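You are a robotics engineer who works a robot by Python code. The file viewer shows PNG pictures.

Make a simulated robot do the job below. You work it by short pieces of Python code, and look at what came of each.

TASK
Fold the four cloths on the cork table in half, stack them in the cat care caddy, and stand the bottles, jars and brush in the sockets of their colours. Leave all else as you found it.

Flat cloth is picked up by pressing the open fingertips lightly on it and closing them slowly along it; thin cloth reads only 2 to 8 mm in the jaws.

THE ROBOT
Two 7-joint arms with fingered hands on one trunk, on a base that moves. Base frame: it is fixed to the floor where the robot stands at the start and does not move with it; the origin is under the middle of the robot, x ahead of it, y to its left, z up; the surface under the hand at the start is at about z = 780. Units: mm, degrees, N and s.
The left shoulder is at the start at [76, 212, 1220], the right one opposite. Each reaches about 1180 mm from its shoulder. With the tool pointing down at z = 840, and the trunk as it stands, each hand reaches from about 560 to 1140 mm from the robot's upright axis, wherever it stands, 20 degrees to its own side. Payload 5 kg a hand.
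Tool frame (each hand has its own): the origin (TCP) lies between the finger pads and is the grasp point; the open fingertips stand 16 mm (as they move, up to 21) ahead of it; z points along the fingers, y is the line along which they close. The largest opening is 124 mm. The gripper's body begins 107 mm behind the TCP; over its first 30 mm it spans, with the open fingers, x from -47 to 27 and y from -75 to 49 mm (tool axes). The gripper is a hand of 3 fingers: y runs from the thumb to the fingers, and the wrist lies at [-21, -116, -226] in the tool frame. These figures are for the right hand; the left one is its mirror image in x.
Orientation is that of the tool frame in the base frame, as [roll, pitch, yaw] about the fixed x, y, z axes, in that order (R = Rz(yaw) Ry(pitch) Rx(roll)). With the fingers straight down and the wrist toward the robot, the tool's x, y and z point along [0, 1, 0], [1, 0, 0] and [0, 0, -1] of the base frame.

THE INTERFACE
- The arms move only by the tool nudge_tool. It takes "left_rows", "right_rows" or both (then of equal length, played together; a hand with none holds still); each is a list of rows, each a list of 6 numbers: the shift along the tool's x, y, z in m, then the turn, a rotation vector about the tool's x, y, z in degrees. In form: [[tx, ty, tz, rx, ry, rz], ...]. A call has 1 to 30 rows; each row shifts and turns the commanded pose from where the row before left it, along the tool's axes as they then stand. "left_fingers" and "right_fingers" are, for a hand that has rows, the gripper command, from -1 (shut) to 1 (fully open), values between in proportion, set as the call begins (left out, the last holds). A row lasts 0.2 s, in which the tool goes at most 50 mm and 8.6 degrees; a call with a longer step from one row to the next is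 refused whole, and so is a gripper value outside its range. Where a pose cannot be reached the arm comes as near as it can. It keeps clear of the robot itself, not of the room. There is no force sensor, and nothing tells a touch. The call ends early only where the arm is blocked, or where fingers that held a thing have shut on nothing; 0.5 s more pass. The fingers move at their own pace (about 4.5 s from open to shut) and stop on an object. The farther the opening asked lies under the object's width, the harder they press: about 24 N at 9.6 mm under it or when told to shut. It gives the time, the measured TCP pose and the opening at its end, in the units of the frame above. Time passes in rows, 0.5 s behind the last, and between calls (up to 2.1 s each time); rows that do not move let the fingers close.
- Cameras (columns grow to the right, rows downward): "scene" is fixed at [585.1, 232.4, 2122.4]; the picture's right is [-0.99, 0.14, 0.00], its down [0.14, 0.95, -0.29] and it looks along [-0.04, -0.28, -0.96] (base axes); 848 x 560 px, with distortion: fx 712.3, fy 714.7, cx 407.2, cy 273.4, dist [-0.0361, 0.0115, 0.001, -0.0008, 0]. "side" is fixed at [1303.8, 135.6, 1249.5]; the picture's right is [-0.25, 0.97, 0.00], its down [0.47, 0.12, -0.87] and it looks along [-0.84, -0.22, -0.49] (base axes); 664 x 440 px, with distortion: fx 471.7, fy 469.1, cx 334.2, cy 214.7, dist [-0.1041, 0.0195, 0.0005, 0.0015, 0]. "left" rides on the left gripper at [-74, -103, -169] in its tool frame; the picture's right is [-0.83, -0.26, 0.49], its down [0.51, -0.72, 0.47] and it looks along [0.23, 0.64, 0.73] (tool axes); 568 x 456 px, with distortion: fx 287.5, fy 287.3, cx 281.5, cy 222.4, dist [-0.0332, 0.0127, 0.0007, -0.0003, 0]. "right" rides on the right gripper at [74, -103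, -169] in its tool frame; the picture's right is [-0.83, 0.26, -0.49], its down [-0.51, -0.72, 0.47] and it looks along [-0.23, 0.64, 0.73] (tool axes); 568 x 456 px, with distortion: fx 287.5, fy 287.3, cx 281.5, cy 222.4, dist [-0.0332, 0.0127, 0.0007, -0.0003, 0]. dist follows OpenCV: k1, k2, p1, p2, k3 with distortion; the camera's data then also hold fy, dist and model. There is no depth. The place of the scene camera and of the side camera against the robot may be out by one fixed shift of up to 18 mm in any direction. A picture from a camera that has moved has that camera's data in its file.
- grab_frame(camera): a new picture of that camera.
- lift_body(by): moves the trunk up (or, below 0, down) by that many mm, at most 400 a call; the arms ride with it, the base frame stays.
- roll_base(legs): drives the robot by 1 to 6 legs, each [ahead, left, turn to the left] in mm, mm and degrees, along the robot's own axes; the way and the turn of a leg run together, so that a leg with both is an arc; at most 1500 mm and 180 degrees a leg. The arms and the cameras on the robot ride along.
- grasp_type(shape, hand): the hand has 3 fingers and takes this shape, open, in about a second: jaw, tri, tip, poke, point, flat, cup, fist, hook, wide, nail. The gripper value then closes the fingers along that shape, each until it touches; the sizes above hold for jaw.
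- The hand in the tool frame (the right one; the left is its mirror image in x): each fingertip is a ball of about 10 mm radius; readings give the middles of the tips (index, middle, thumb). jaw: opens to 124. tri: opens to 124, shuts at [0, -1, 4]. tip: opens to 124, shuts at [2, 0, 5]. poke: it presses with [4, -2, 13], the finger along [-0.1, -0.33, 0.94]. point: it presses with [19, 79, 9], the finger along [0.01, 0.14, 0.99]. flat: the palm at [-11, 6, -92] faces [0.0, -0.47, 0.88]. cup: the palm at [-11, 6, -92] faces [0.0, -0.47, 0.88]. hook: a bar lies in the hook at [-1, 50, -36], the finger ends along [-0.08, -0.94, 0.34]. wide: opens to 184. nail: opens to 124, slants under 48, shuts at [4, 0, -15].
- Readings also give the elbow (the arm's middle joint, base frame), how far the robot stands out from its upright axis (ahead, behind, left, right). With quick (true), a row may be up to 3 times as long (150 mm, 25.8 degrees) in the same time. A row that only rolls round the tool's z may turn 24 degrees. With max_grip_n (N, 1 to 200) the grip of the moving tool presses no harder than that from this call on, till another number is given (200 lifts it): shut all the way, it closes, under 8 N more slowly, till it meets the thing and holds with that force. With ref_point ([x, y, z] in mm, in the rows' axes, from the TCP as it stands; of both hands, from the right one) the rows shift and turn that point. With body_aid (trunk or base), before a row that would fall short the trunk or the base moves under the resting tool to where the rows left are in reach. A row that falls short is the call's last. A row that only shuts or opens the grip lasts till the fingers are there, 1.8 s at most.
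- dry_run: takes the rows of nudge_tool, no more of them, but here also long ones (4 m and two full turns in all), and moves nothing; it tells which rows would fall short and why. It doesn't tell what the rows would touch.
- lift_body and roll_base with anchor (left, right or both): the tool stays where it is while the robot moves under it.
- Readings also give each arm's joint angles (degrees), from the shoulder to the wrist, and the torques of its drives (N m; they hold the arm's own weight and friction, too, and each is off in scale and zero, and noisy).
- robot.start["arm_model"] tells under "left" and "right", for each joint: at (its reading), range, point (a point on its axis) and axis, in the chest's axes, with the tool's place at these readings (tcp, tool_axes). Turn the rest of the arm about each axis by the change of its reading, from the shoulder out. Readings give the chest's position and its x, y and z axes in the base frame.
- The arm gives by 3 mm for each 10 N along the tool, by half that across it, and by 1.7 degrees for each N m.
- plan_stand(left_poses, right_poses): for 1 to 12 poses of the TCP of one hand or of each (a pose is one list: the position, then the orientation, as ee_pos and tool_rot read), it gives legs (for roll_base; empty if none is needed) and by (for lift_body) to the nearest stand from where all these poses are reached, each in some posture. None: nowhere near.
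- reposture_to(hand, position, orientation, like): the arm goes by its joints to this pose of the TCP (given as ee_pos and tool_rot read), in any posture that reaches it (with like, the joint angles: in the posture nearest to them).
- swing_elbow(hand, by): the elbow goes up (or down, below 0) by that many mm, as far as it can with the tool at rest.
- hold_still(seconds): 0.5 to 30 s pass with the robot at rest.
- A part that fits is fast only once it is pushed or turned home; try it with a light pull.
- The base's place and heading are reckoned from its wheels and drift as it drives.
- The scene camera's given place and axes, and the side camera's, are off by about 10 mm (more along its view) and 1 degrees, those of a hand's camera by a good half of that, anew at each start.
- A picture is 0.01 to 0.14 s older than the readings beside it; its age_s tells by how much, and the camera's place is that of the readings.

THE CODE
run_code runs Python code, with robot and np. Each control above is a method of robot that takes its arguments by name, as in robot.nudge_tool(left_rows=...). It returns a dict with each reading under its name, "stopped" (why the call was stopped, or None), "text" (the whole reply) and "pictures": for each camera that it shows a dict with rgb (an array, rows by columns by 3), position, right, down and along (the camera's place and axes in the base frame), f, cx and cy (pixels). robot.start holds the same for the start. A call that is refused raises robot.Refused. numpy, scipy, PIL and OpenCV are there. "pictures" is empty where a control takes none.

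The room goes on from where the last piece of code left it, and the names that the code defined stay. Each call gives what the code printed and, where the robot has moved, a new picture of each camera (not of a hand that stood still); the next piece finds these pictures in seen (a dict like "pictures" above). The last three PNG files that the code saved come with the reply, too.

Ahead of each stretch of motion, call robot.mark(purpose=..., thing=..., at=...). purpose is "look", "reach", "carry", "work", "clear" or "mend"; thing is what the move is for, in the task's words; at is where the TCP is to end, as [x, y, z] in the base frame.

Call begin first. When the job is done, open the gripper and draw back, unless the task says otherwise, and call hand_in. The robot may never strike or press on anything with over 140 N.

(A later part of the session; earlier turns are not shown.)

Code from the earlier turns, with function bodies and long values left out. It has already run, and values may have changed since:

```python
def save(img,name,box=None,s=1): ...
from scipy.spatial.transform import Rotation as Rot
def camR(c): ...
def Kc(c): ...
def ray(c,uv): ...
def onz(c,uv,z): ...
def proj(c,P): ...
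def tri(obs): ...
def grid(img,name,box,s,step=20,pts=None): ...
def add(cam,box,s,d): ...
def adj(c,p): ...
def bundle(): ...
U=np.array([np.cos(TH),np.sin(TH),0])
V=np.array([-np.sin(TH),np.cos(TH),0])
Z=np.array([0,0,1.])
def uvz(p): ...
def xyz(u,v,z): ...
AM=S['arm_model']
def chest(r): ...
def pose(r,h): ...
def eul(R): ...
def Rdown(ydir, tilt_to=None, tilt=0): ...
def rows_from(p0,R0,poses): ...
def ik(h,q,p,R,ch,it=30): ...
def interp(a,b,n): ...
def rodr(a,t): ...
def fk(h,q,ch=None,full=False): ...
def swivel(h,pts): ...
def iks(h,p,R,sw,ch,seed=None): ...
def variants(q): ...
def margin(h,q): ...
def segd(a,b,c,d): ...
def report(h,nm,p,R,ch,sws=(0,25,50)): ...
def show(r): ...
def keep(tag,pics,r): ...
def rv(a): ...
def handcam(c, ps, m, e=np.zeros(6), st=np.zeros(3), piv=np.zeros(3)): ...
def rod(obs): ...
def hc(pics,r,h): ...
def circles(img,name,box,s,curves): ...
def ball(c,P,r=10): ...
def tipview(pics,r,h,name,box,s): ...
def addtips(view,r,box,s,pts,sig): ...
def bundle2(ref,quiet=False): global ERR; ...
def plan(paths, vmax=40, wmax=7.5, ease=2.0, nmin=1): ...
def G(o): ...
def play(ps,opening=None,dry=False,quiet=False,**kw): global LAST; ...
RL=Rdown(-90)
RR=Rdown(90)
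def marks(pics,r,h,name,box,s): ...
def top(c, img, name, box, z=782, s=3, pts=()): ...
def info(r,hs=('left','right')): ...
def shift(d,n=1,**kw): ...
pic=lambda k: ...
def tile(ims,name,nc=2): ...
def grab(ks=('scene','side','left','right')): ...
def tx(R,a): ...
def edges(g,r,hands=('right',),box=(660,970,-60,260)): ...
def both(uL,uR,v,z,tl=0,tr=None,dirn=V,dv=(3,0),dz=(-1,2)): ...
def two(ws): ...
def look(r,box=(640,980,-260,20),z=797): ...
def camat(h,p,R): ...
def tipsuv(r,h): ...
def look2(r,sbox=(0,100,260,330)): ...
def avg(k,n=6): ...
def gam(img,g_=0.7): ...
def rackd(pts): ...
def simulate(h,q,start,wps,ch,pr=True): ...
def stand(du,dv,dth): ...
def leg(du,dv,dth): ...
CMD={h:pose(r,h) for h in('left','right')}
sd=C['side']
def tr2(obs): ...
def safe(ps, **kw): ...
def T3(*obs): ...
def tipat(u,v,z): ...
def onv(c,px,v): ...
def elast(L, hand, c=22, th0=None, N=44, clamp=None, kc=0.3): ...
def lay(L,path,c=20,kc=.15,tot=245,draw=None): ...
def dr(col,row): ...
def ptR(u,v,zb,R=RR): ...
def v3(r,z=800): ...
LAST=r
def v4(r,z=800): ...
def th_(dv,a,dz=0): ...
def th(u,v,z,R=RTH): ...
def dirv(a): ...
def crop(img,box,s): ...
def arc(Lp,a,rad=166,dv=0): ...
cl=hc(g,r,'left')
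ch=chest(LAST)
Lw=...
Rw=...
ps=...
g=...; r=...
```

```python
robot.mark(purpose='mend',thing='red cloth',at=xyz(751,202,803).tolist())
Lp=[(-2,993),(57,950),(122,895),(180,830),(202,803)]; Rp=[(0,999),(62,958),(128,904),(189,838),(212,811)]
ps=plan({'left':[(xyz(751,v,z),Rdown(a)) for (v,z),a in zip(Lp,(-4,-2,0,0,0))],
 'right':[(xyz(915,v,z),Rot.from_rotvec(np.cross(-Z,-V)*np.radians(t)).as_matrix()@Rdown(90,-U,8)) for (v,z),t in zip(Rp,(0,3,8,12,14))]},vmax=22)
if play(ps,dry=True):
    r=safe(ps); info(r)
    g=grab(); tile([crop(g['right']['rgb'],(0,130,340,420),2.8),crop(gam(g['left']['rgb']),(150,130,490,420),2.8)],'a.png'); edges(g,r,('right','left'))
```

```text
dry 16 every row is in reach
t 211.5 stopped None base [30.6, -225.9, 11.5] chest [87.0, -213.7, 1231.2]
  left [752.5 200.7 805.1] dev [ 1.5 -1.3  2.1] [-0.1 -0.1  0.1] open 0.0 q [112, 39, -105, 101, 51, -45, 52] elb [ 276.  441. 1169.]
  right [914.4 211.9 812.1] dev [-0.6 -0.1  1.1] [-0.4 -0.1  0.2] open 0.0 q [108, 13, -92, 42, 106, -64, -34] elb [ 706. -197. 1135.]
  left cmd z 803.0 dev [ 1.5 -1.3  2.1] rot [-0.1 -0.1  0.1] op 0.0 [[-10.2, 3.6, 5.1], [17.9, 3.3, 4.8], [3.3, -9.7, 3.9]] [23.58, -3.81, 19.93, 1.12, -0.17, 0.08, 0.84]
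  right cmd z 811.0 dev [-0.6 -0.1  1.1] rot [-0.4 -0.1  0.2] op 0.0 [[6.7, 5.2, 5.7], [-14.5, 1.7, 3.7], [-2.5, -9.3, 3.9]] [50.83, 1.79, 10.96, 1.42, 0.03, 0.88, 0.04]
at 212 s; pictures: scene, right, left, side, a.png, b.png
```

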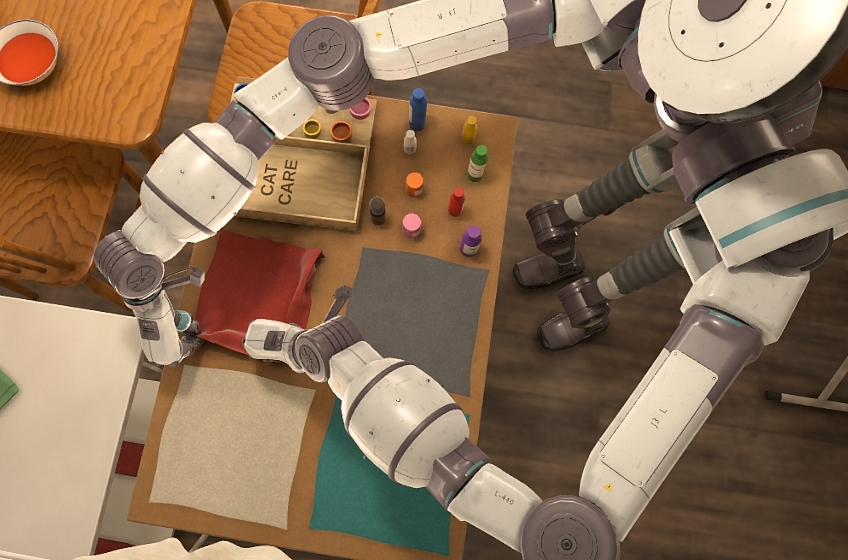

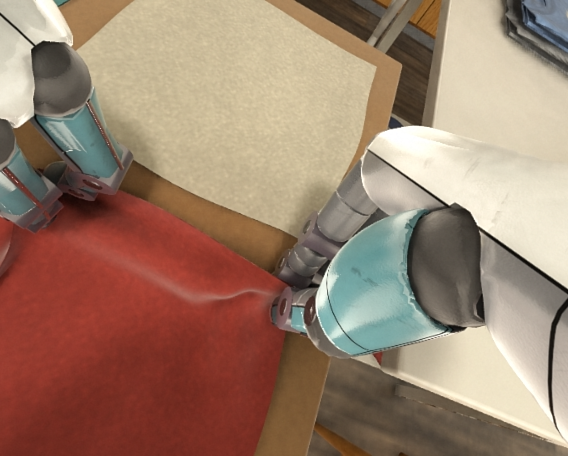

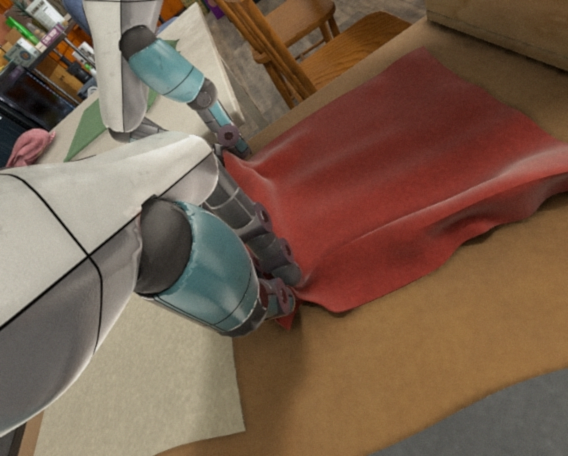

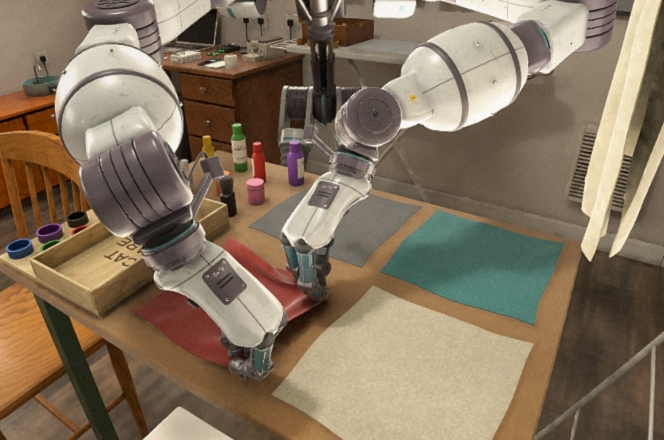

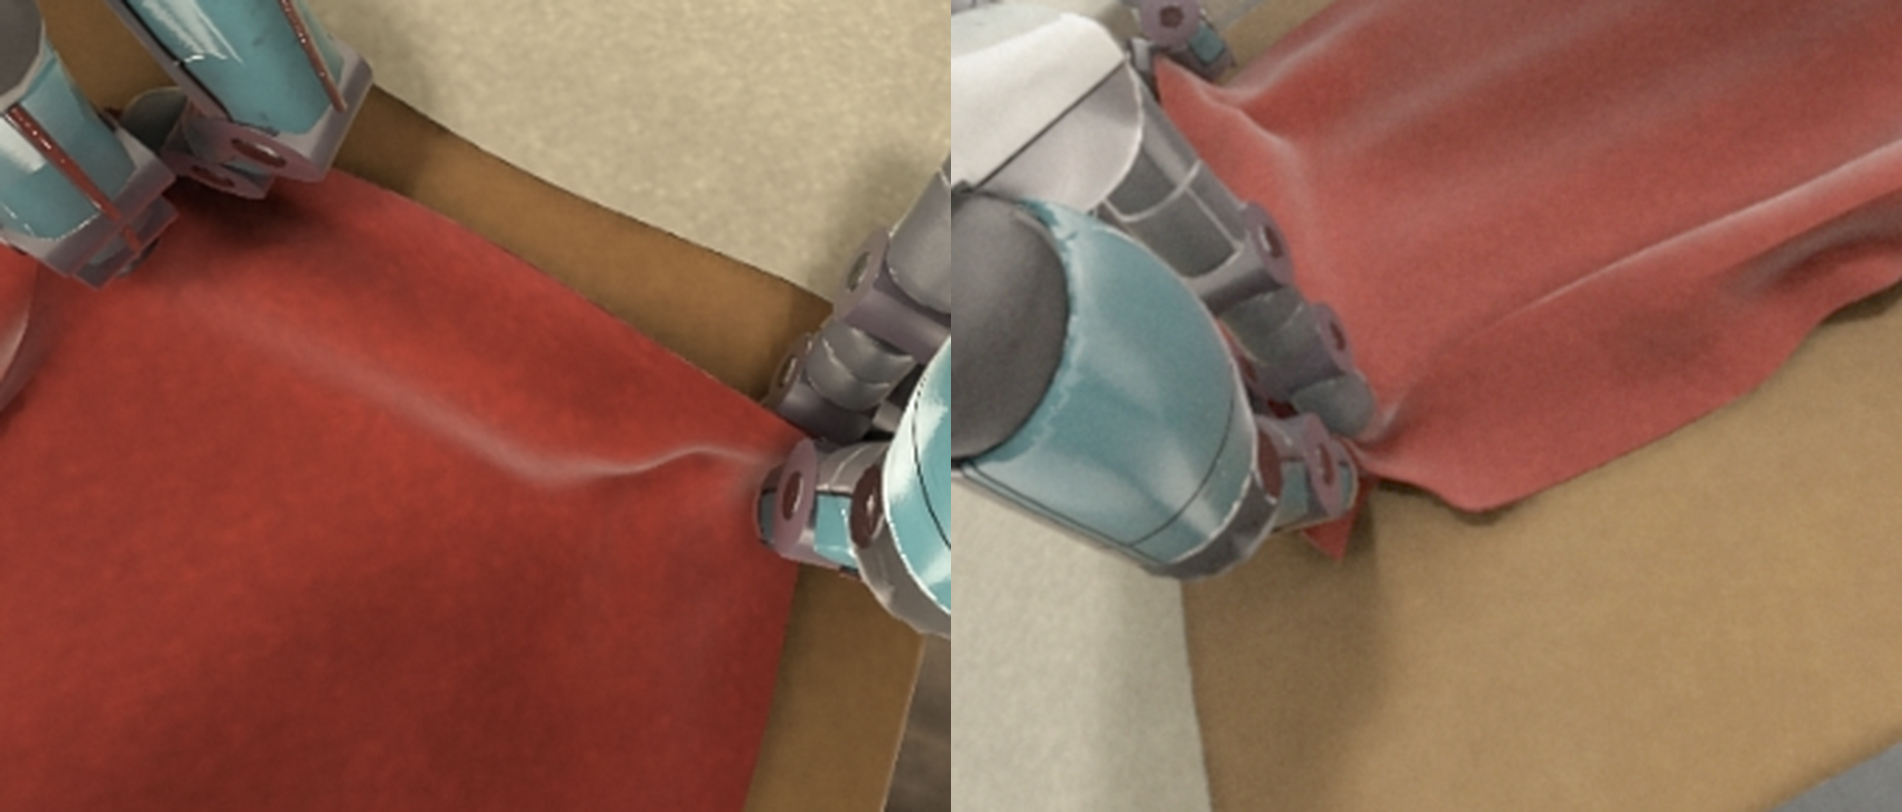

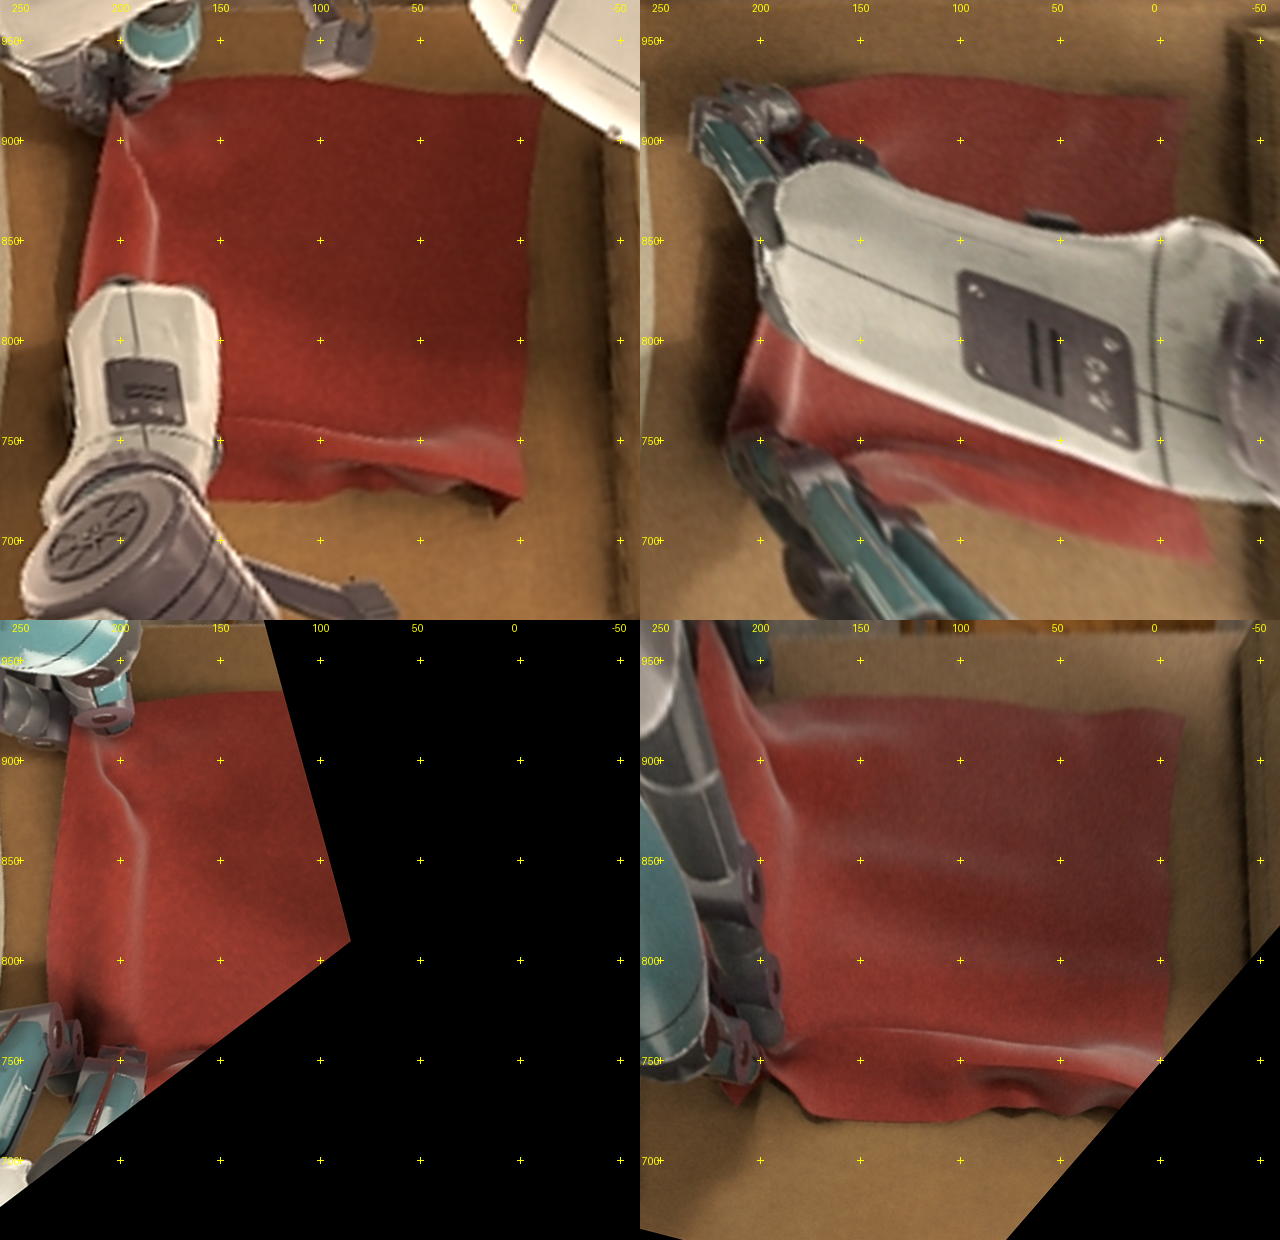

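```python
robot.mark(purpose='mend',thing='red cloth',at=xyz(731,204,793).tolist())
R_=Rdown(0)
r=safe({'left':[(xyz(751,203,798),R_),(xyz(751,204,794),R_),(xyz(751,204,793),R_)]},quiet=True); info(r,('left',))
r=safe({'left':[(xyz(751-2.6*i,204,793),R_) for i in range(0,9)]},opening={'left':42}); info(r)
g=grab(); tile([crop(g['right']['rgb'],(0,130,340,420),2.8),crop(gam(g['left']['rgb']),(150,130,490,420),2.8)],'a.png'); edges(g,r,('right','left'))
```

```text
left cmd z 793.0 dev [ 1.9 -2.3  4.5] rot [-0.2 -0.1  0.2] op 0.0 [[-10.2, 3.6, 5.1], [17.0, 3.7, 5.1], [3.3, -9.7, 3.9]] [22.51, -2.59, 17.85, -0.34, 0.0, -0.29, 0.69]
t 215.3 stopped None base [30.6, -225.9, 11.5] chest [86.7, -213.9, 1231.8]
  left [732.4 203.  796.4] dev [ 2.2 -1.   3.4] [-0.5  0.1  0. ] open 43.7 q [111, 41, -105, 104, 48, -45, 54] elb [ 260.  448. 1164.]
  right [914.9 211.3 812.1] dev [-0.1 -0.7  1.1] [-0.4 -0.   0.2] open 0.0 q [108, 13, -92, 42, 106, -64, -35] elb [ 705. -197. 1135.]
  left cmd z 793.0 dev [ 2.2 -1.   3.4] rot [-0.5  0.1  0. ] op 43.7 [[-8.8, 32.0, 5.1], [15.5, 34.4, 5.9], [0.0, -32.0, 4.2]] [21.5, -2.94, 16.53, 1.84, 0.27, -0.14, 0.65]
  right cmd z 811.0 dev [-0.1 -0.7  1.1] rot [-0.4 -0.   0.2] op 0.0 [[6.7, 5.2, 5.7], [-14.5, 1.7, 3.7], [-2.5, -9.3, 3.9]] [49.59, 0.29, 11.11, 2.94, 0.62, 0.48, 0.11]
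at 216 s; pictures: scene, left, side, a.png, b.png
```

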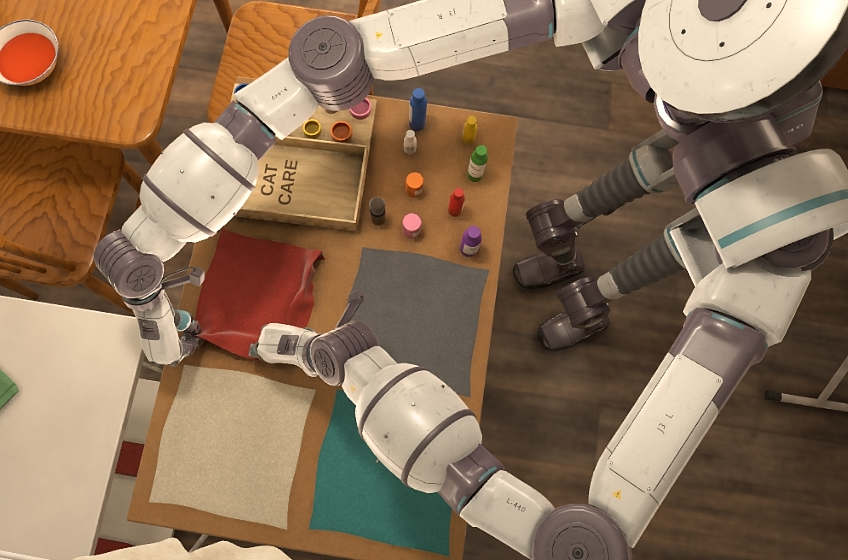

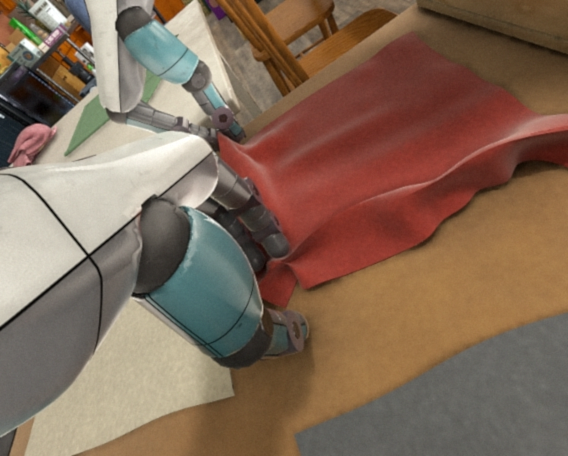

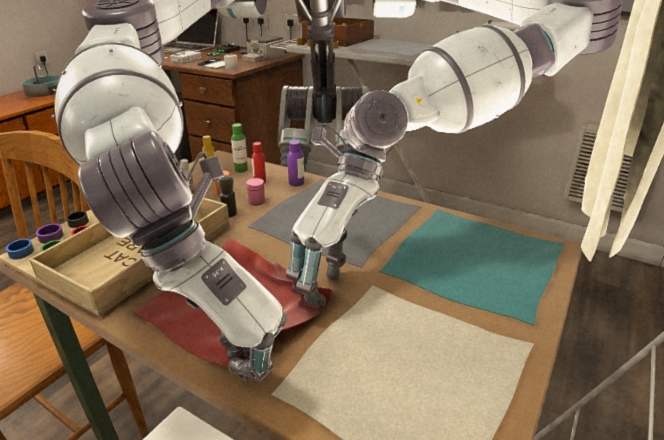

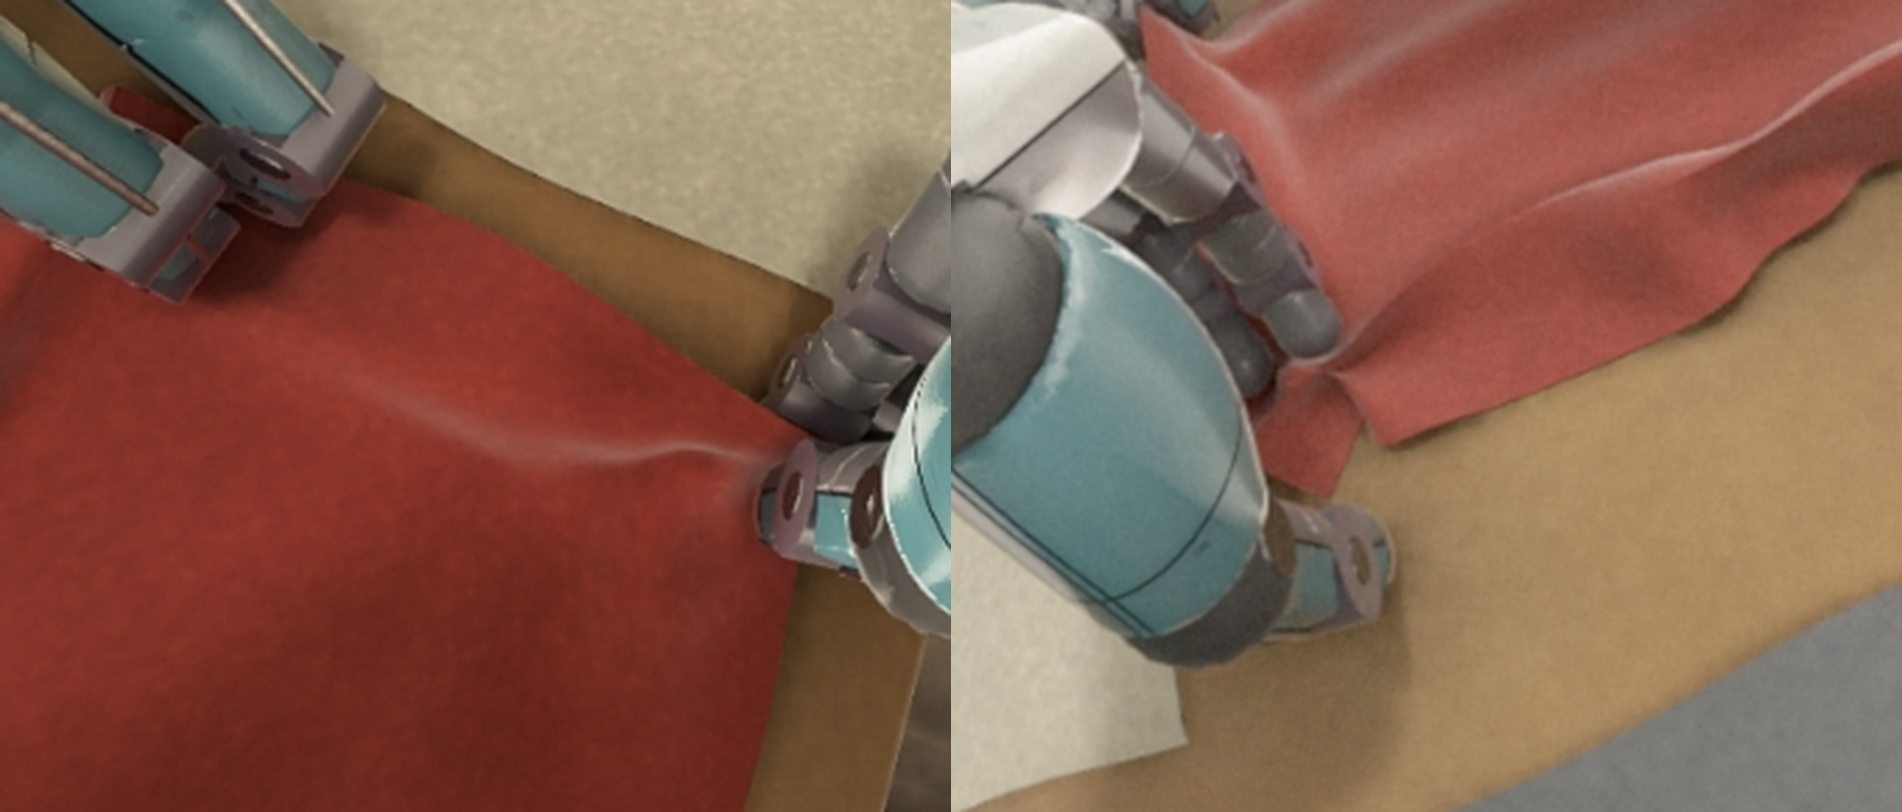

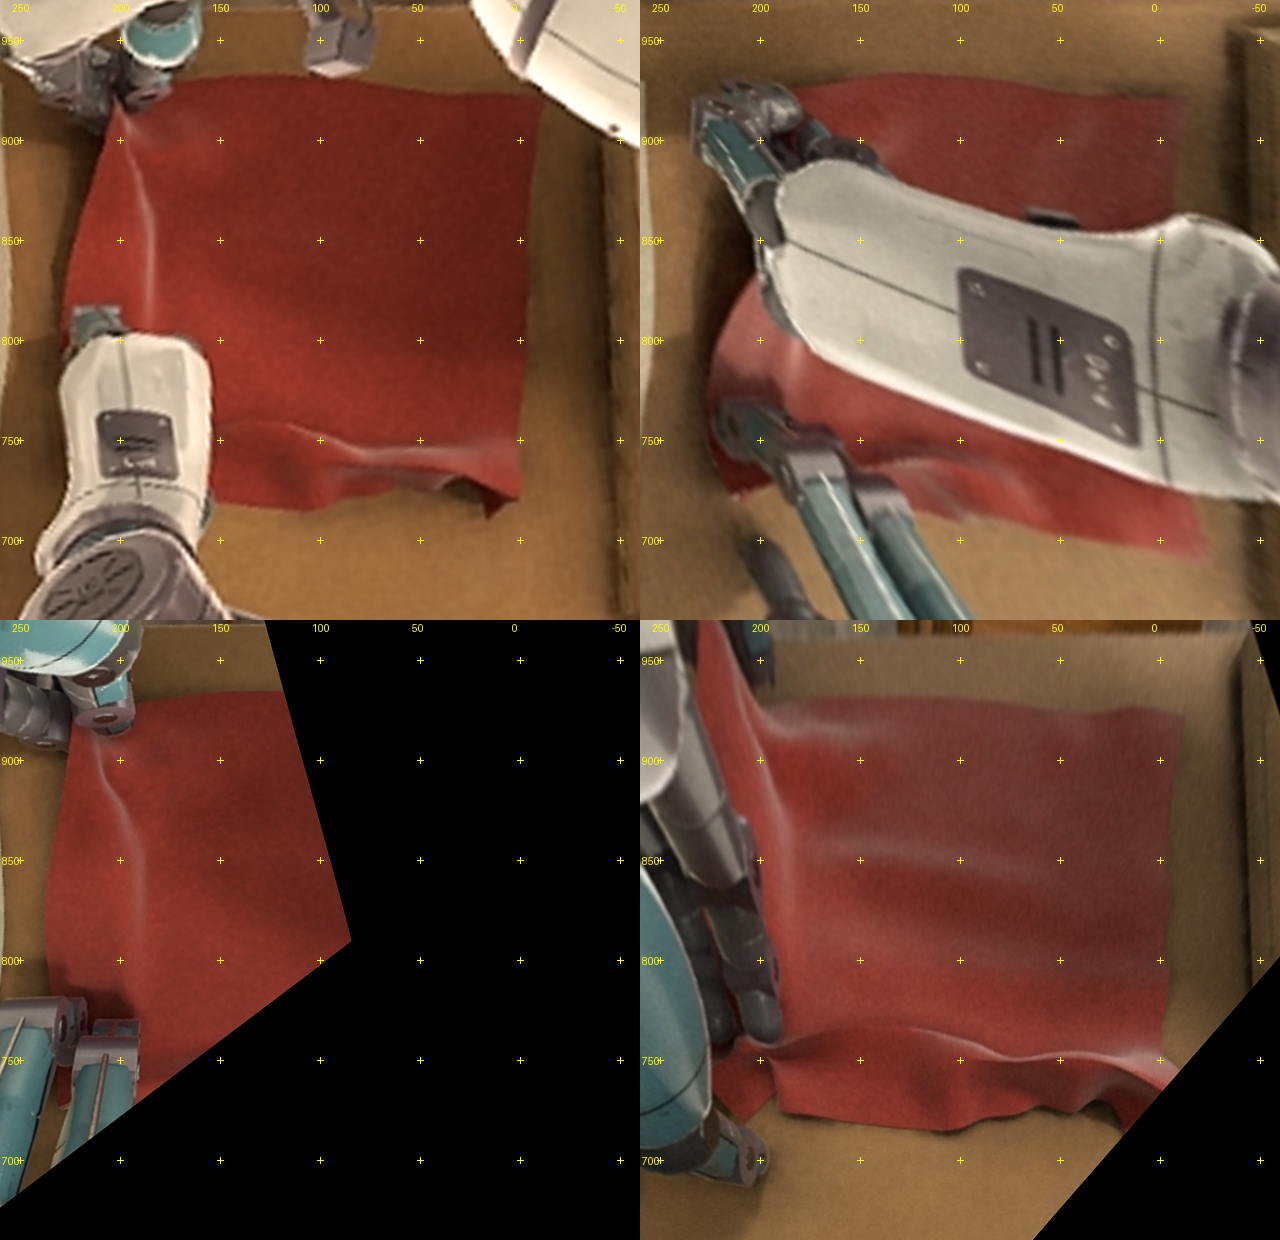

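```python
def merge(a,b):
    # a,b: {hand:[poses]}; pad the shorter with its last pose
    d={**a,**b}; n=max(len(x) for x in d.values())
    return {h:list(x)+[x[-1]]*(n-len(x)) for h,x in d.items()}
RLp=tx(RL,0.2); RRp=tx(RR,-0.9)
pl=plan({'left':[(xyz(730,203,812),Rdown(-3)),(xyz(728,165,832),Rdown(-45)),(xyz(727,120,816),RLp)]},vmax=25,wmax=8)
pr=plan({'right':[(xyz(915,216,822),CMD['right'][1]),(xyz(914,175,845),Rdown(90,-V,6)),(xyz(912,114,819),RRp)]},vmax=20)
pr['right']=[CMD['right']]*4+pr['right']
ps=merge(pl,pr)
robot.mark(purpose='reach',thing='red cloth',at=xyz(727,120,793).tolist())
if play(ps,dry=True):
    r=safe(ps,opening={'left':50,'right':50}); info(r)
    g=grab(); tile([crop(g['right']['rgb'],(0,130,400,456),2.4),crop(gam(g['left']['rgb']),(100,130,500,456),2.4)],'a.png'); edges(g,r,('right','left'))
```

```text
dry 14 every row is in reach
t 218.9 stopped None base [30.5, -225.9, 11.5] chest [86.7, -213.6, 1231.4]
  left [727.5 118.5 816.6] dev [ 0.5 -1.5  0.6] [-0.1  0.1  0.2] open 49.0 q [108, 28, -96, 82, 119, -65, -76] elb [ 347.  392. 1140.]
  right [911.6 113.5 820.1] dev [-0.4 -0.5  1.1] [-0.2  0.1 -0.2] open 47.9 q [106, 36, -91, 74, 102, -45, -33] elb [ 731. -391. 1131.]
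  left cmd z 816.0 dev [ 0.5 -1.5  0.6] rot [-0.1  0.1  0.2] op 49.0 [[-8.7, 34.7, 4.3], [16.1, 33.3, 4.1], [-0.7, -36.5, 4.5]] [29.55, -4.32, 21.53, -0.95, 0.92, 0.1, 0.83]
  right cmd z 819.0 dev [-0.4 -0.5  1.1] rot [-0.2  0.1 -0.2] op 47.9 [[7.4, 34.9, 4.5], [-15.8, 35.4, 5.4], [0.5, -35.7, 3.8]] [42.6, 2.2, 16.1, 3.74, 0.67, 0.8, 0.25]
at 219 s; pictures: scene, right, left, side, a.png, b.png
```

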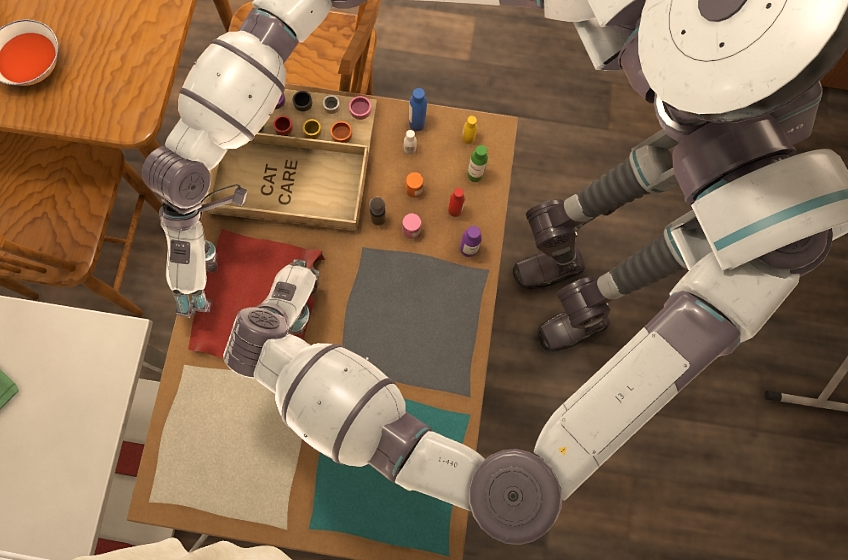

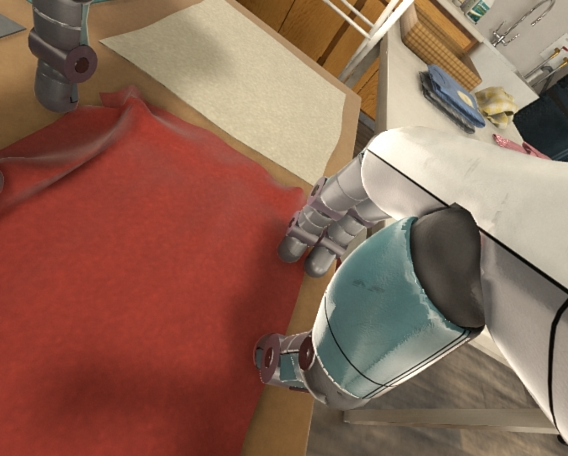

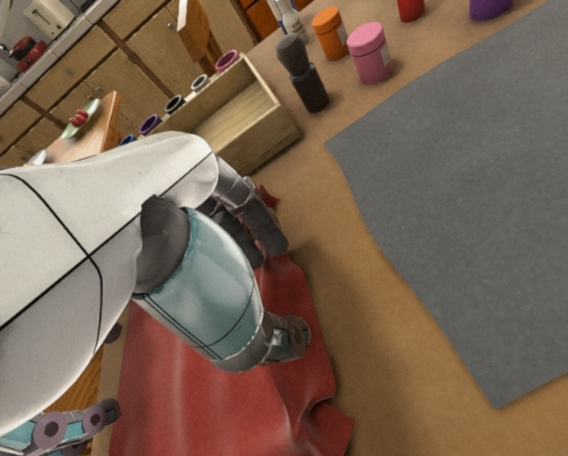

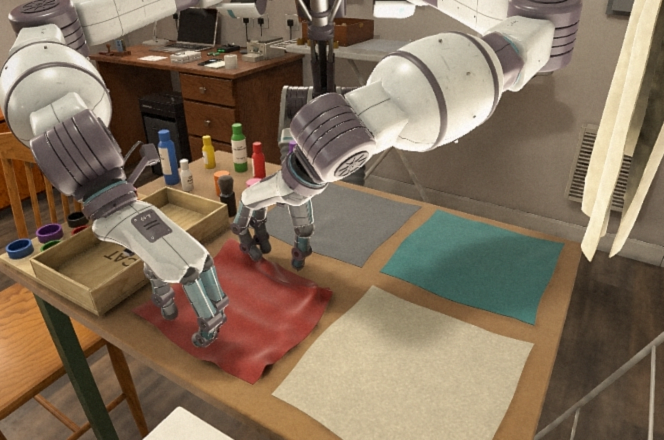

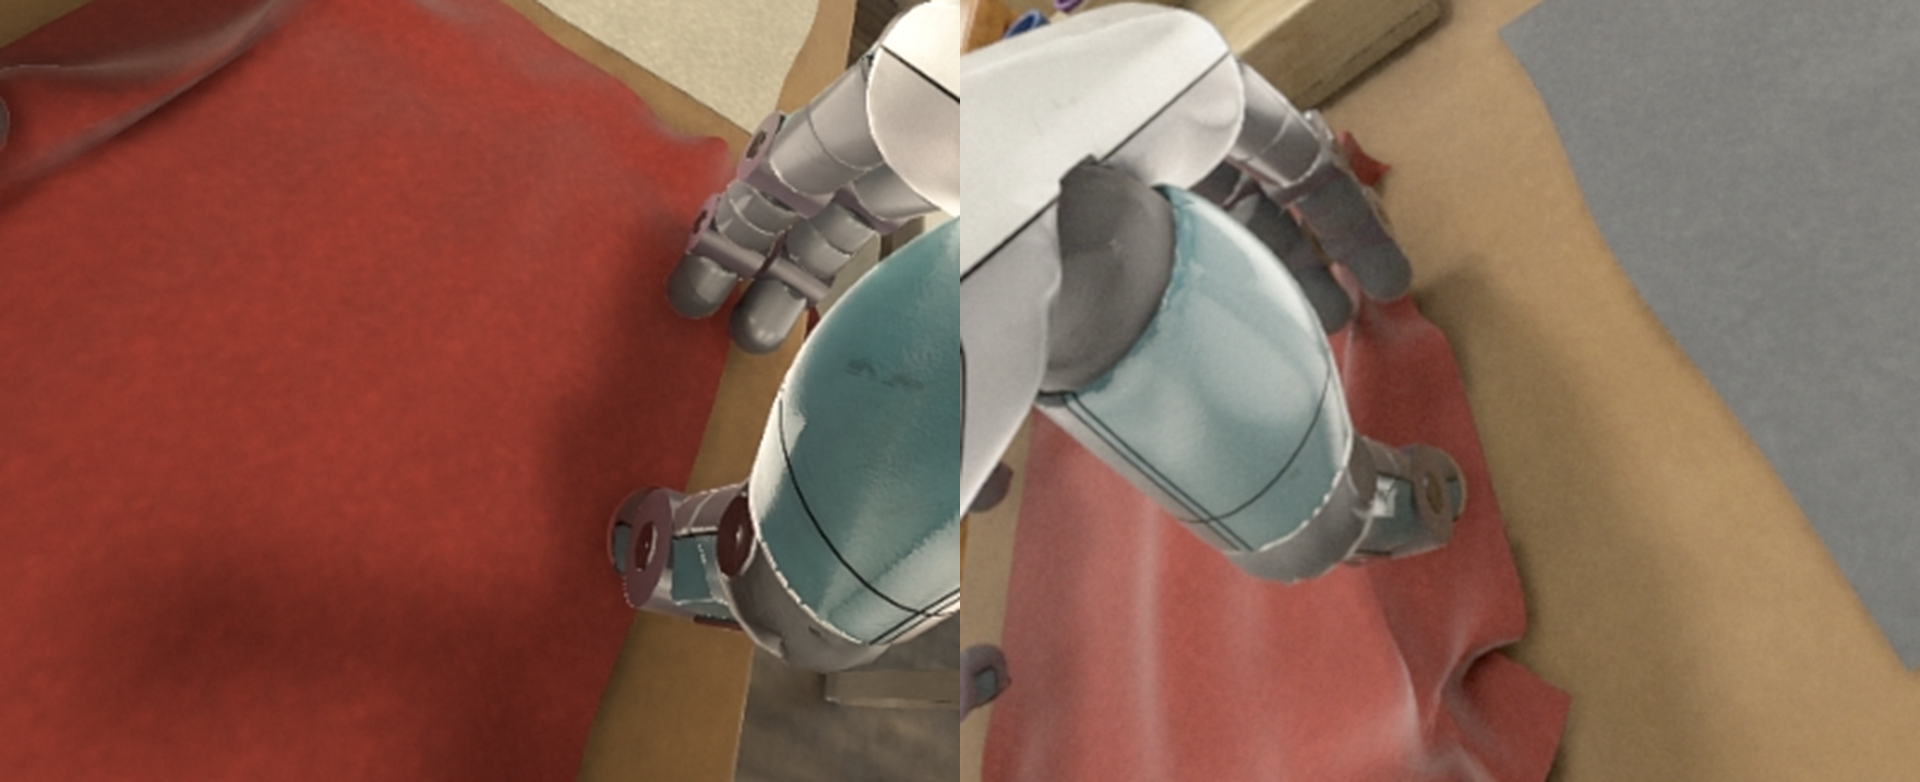

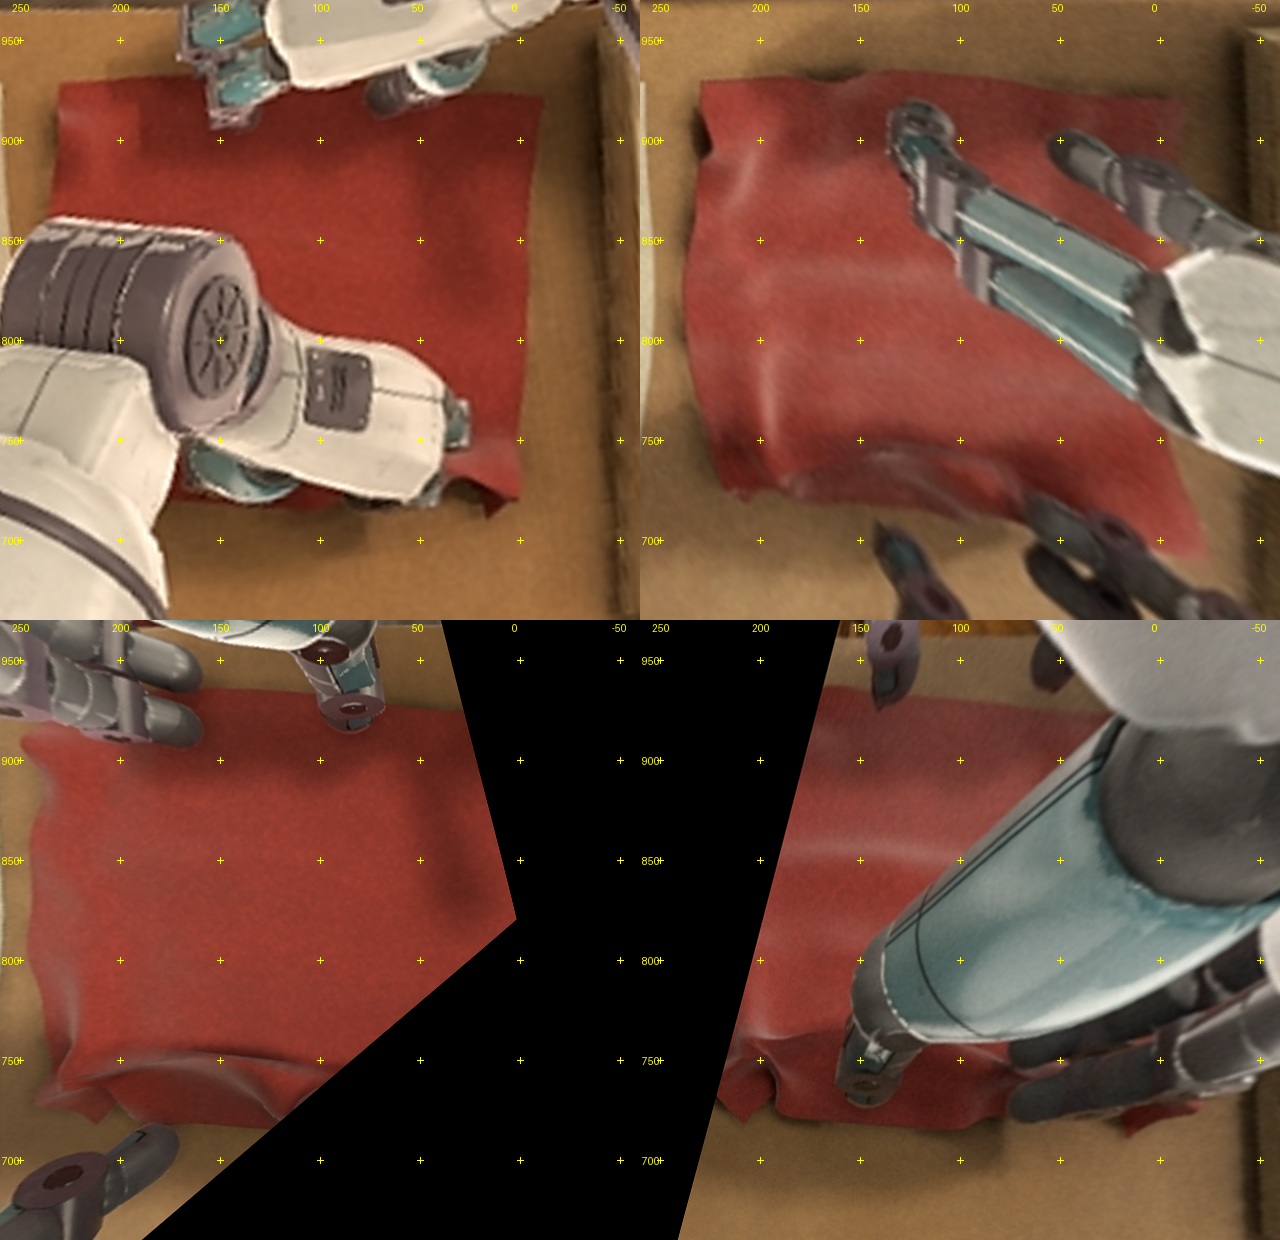

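```python
RLq=tx(Rdown(-99),0.2)
robot.mark(purpose='reach',thing='red cloth',at=xyz(705,122,792.5).tolist())
ps=plan({'left':[(xyz(727.5,122,803),RLq),(xyz(727.5,122,792.5),RLq)],'right':[(xyz(910,113,805),RRp),(xyz(910,113,794.5),RRp)]},vmax=8,ease=1.5)
r=safe(ps,quiet=True); info(r)
ps=plan({'left':[(xyz(705,122,792.5),tx(Rdown(-96),0.2))]},vmax=5,ease=1)
r=safe(ps,quiet=True); info(r)
g=grab(); tile([crop(g['right']['rgb'],(0,60,400,386),2.4),crop(gam(g['left']['rgb']),(100,130,500,456),2.4)],'a.png'); edges(g,r,('right','left'))
```

```text
left cmd z 792.5 dev [-0.2 -1.5  3.8] rot [-0.1  0.2 -0. ] op 49.0 [[-8.7, 34.7, 4.3], [15.1, 32.9, 3.0], [-0.7, -36.5, 4.5]] [26.49, -4.35, 18.42, -1.19, 0.26, 0.08, 0.75]
  right cmd z 794.5 dev [ 0.  -0.6  5.3] rot [ 0.2 -0.1 -0.2] op 50.9 [[7.4, 34.9, 4.5], [-15.8, 35.4, 5.4], [-0.6, -36.9, 2.5]] [36.48, 2.54, 12.6, 4.05, 0.49, 0.5, 0.1]
  left cmd z 792.5 dev [ 2.7 -1.1  4.7] rot [-0.5  0.5 -0.2] op 49.4 [[-8.7, 34.7, 4.3], [15.9, 35.7, 4.5], [-0.7, -36.5, 4.5]] [23.46, -3.17, 15.45, 1.81, 0.62, -1.66, 0.95]
  right cmd z 794.5 dev [ 0.6 -1.   5.5] rot [ 0.2 -0.1 -0.3] op 49.4 [[7.8, 33.6, 5.2], [-16.2, 33.7, 4.7], [0.0, -35.8, 3.5]] [35.52, 2.02, 11.66, 4.29, 0.55, 0.47, 0.17]
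at 222 s; pictures: scene, right, left, side, a.png, b.png
```

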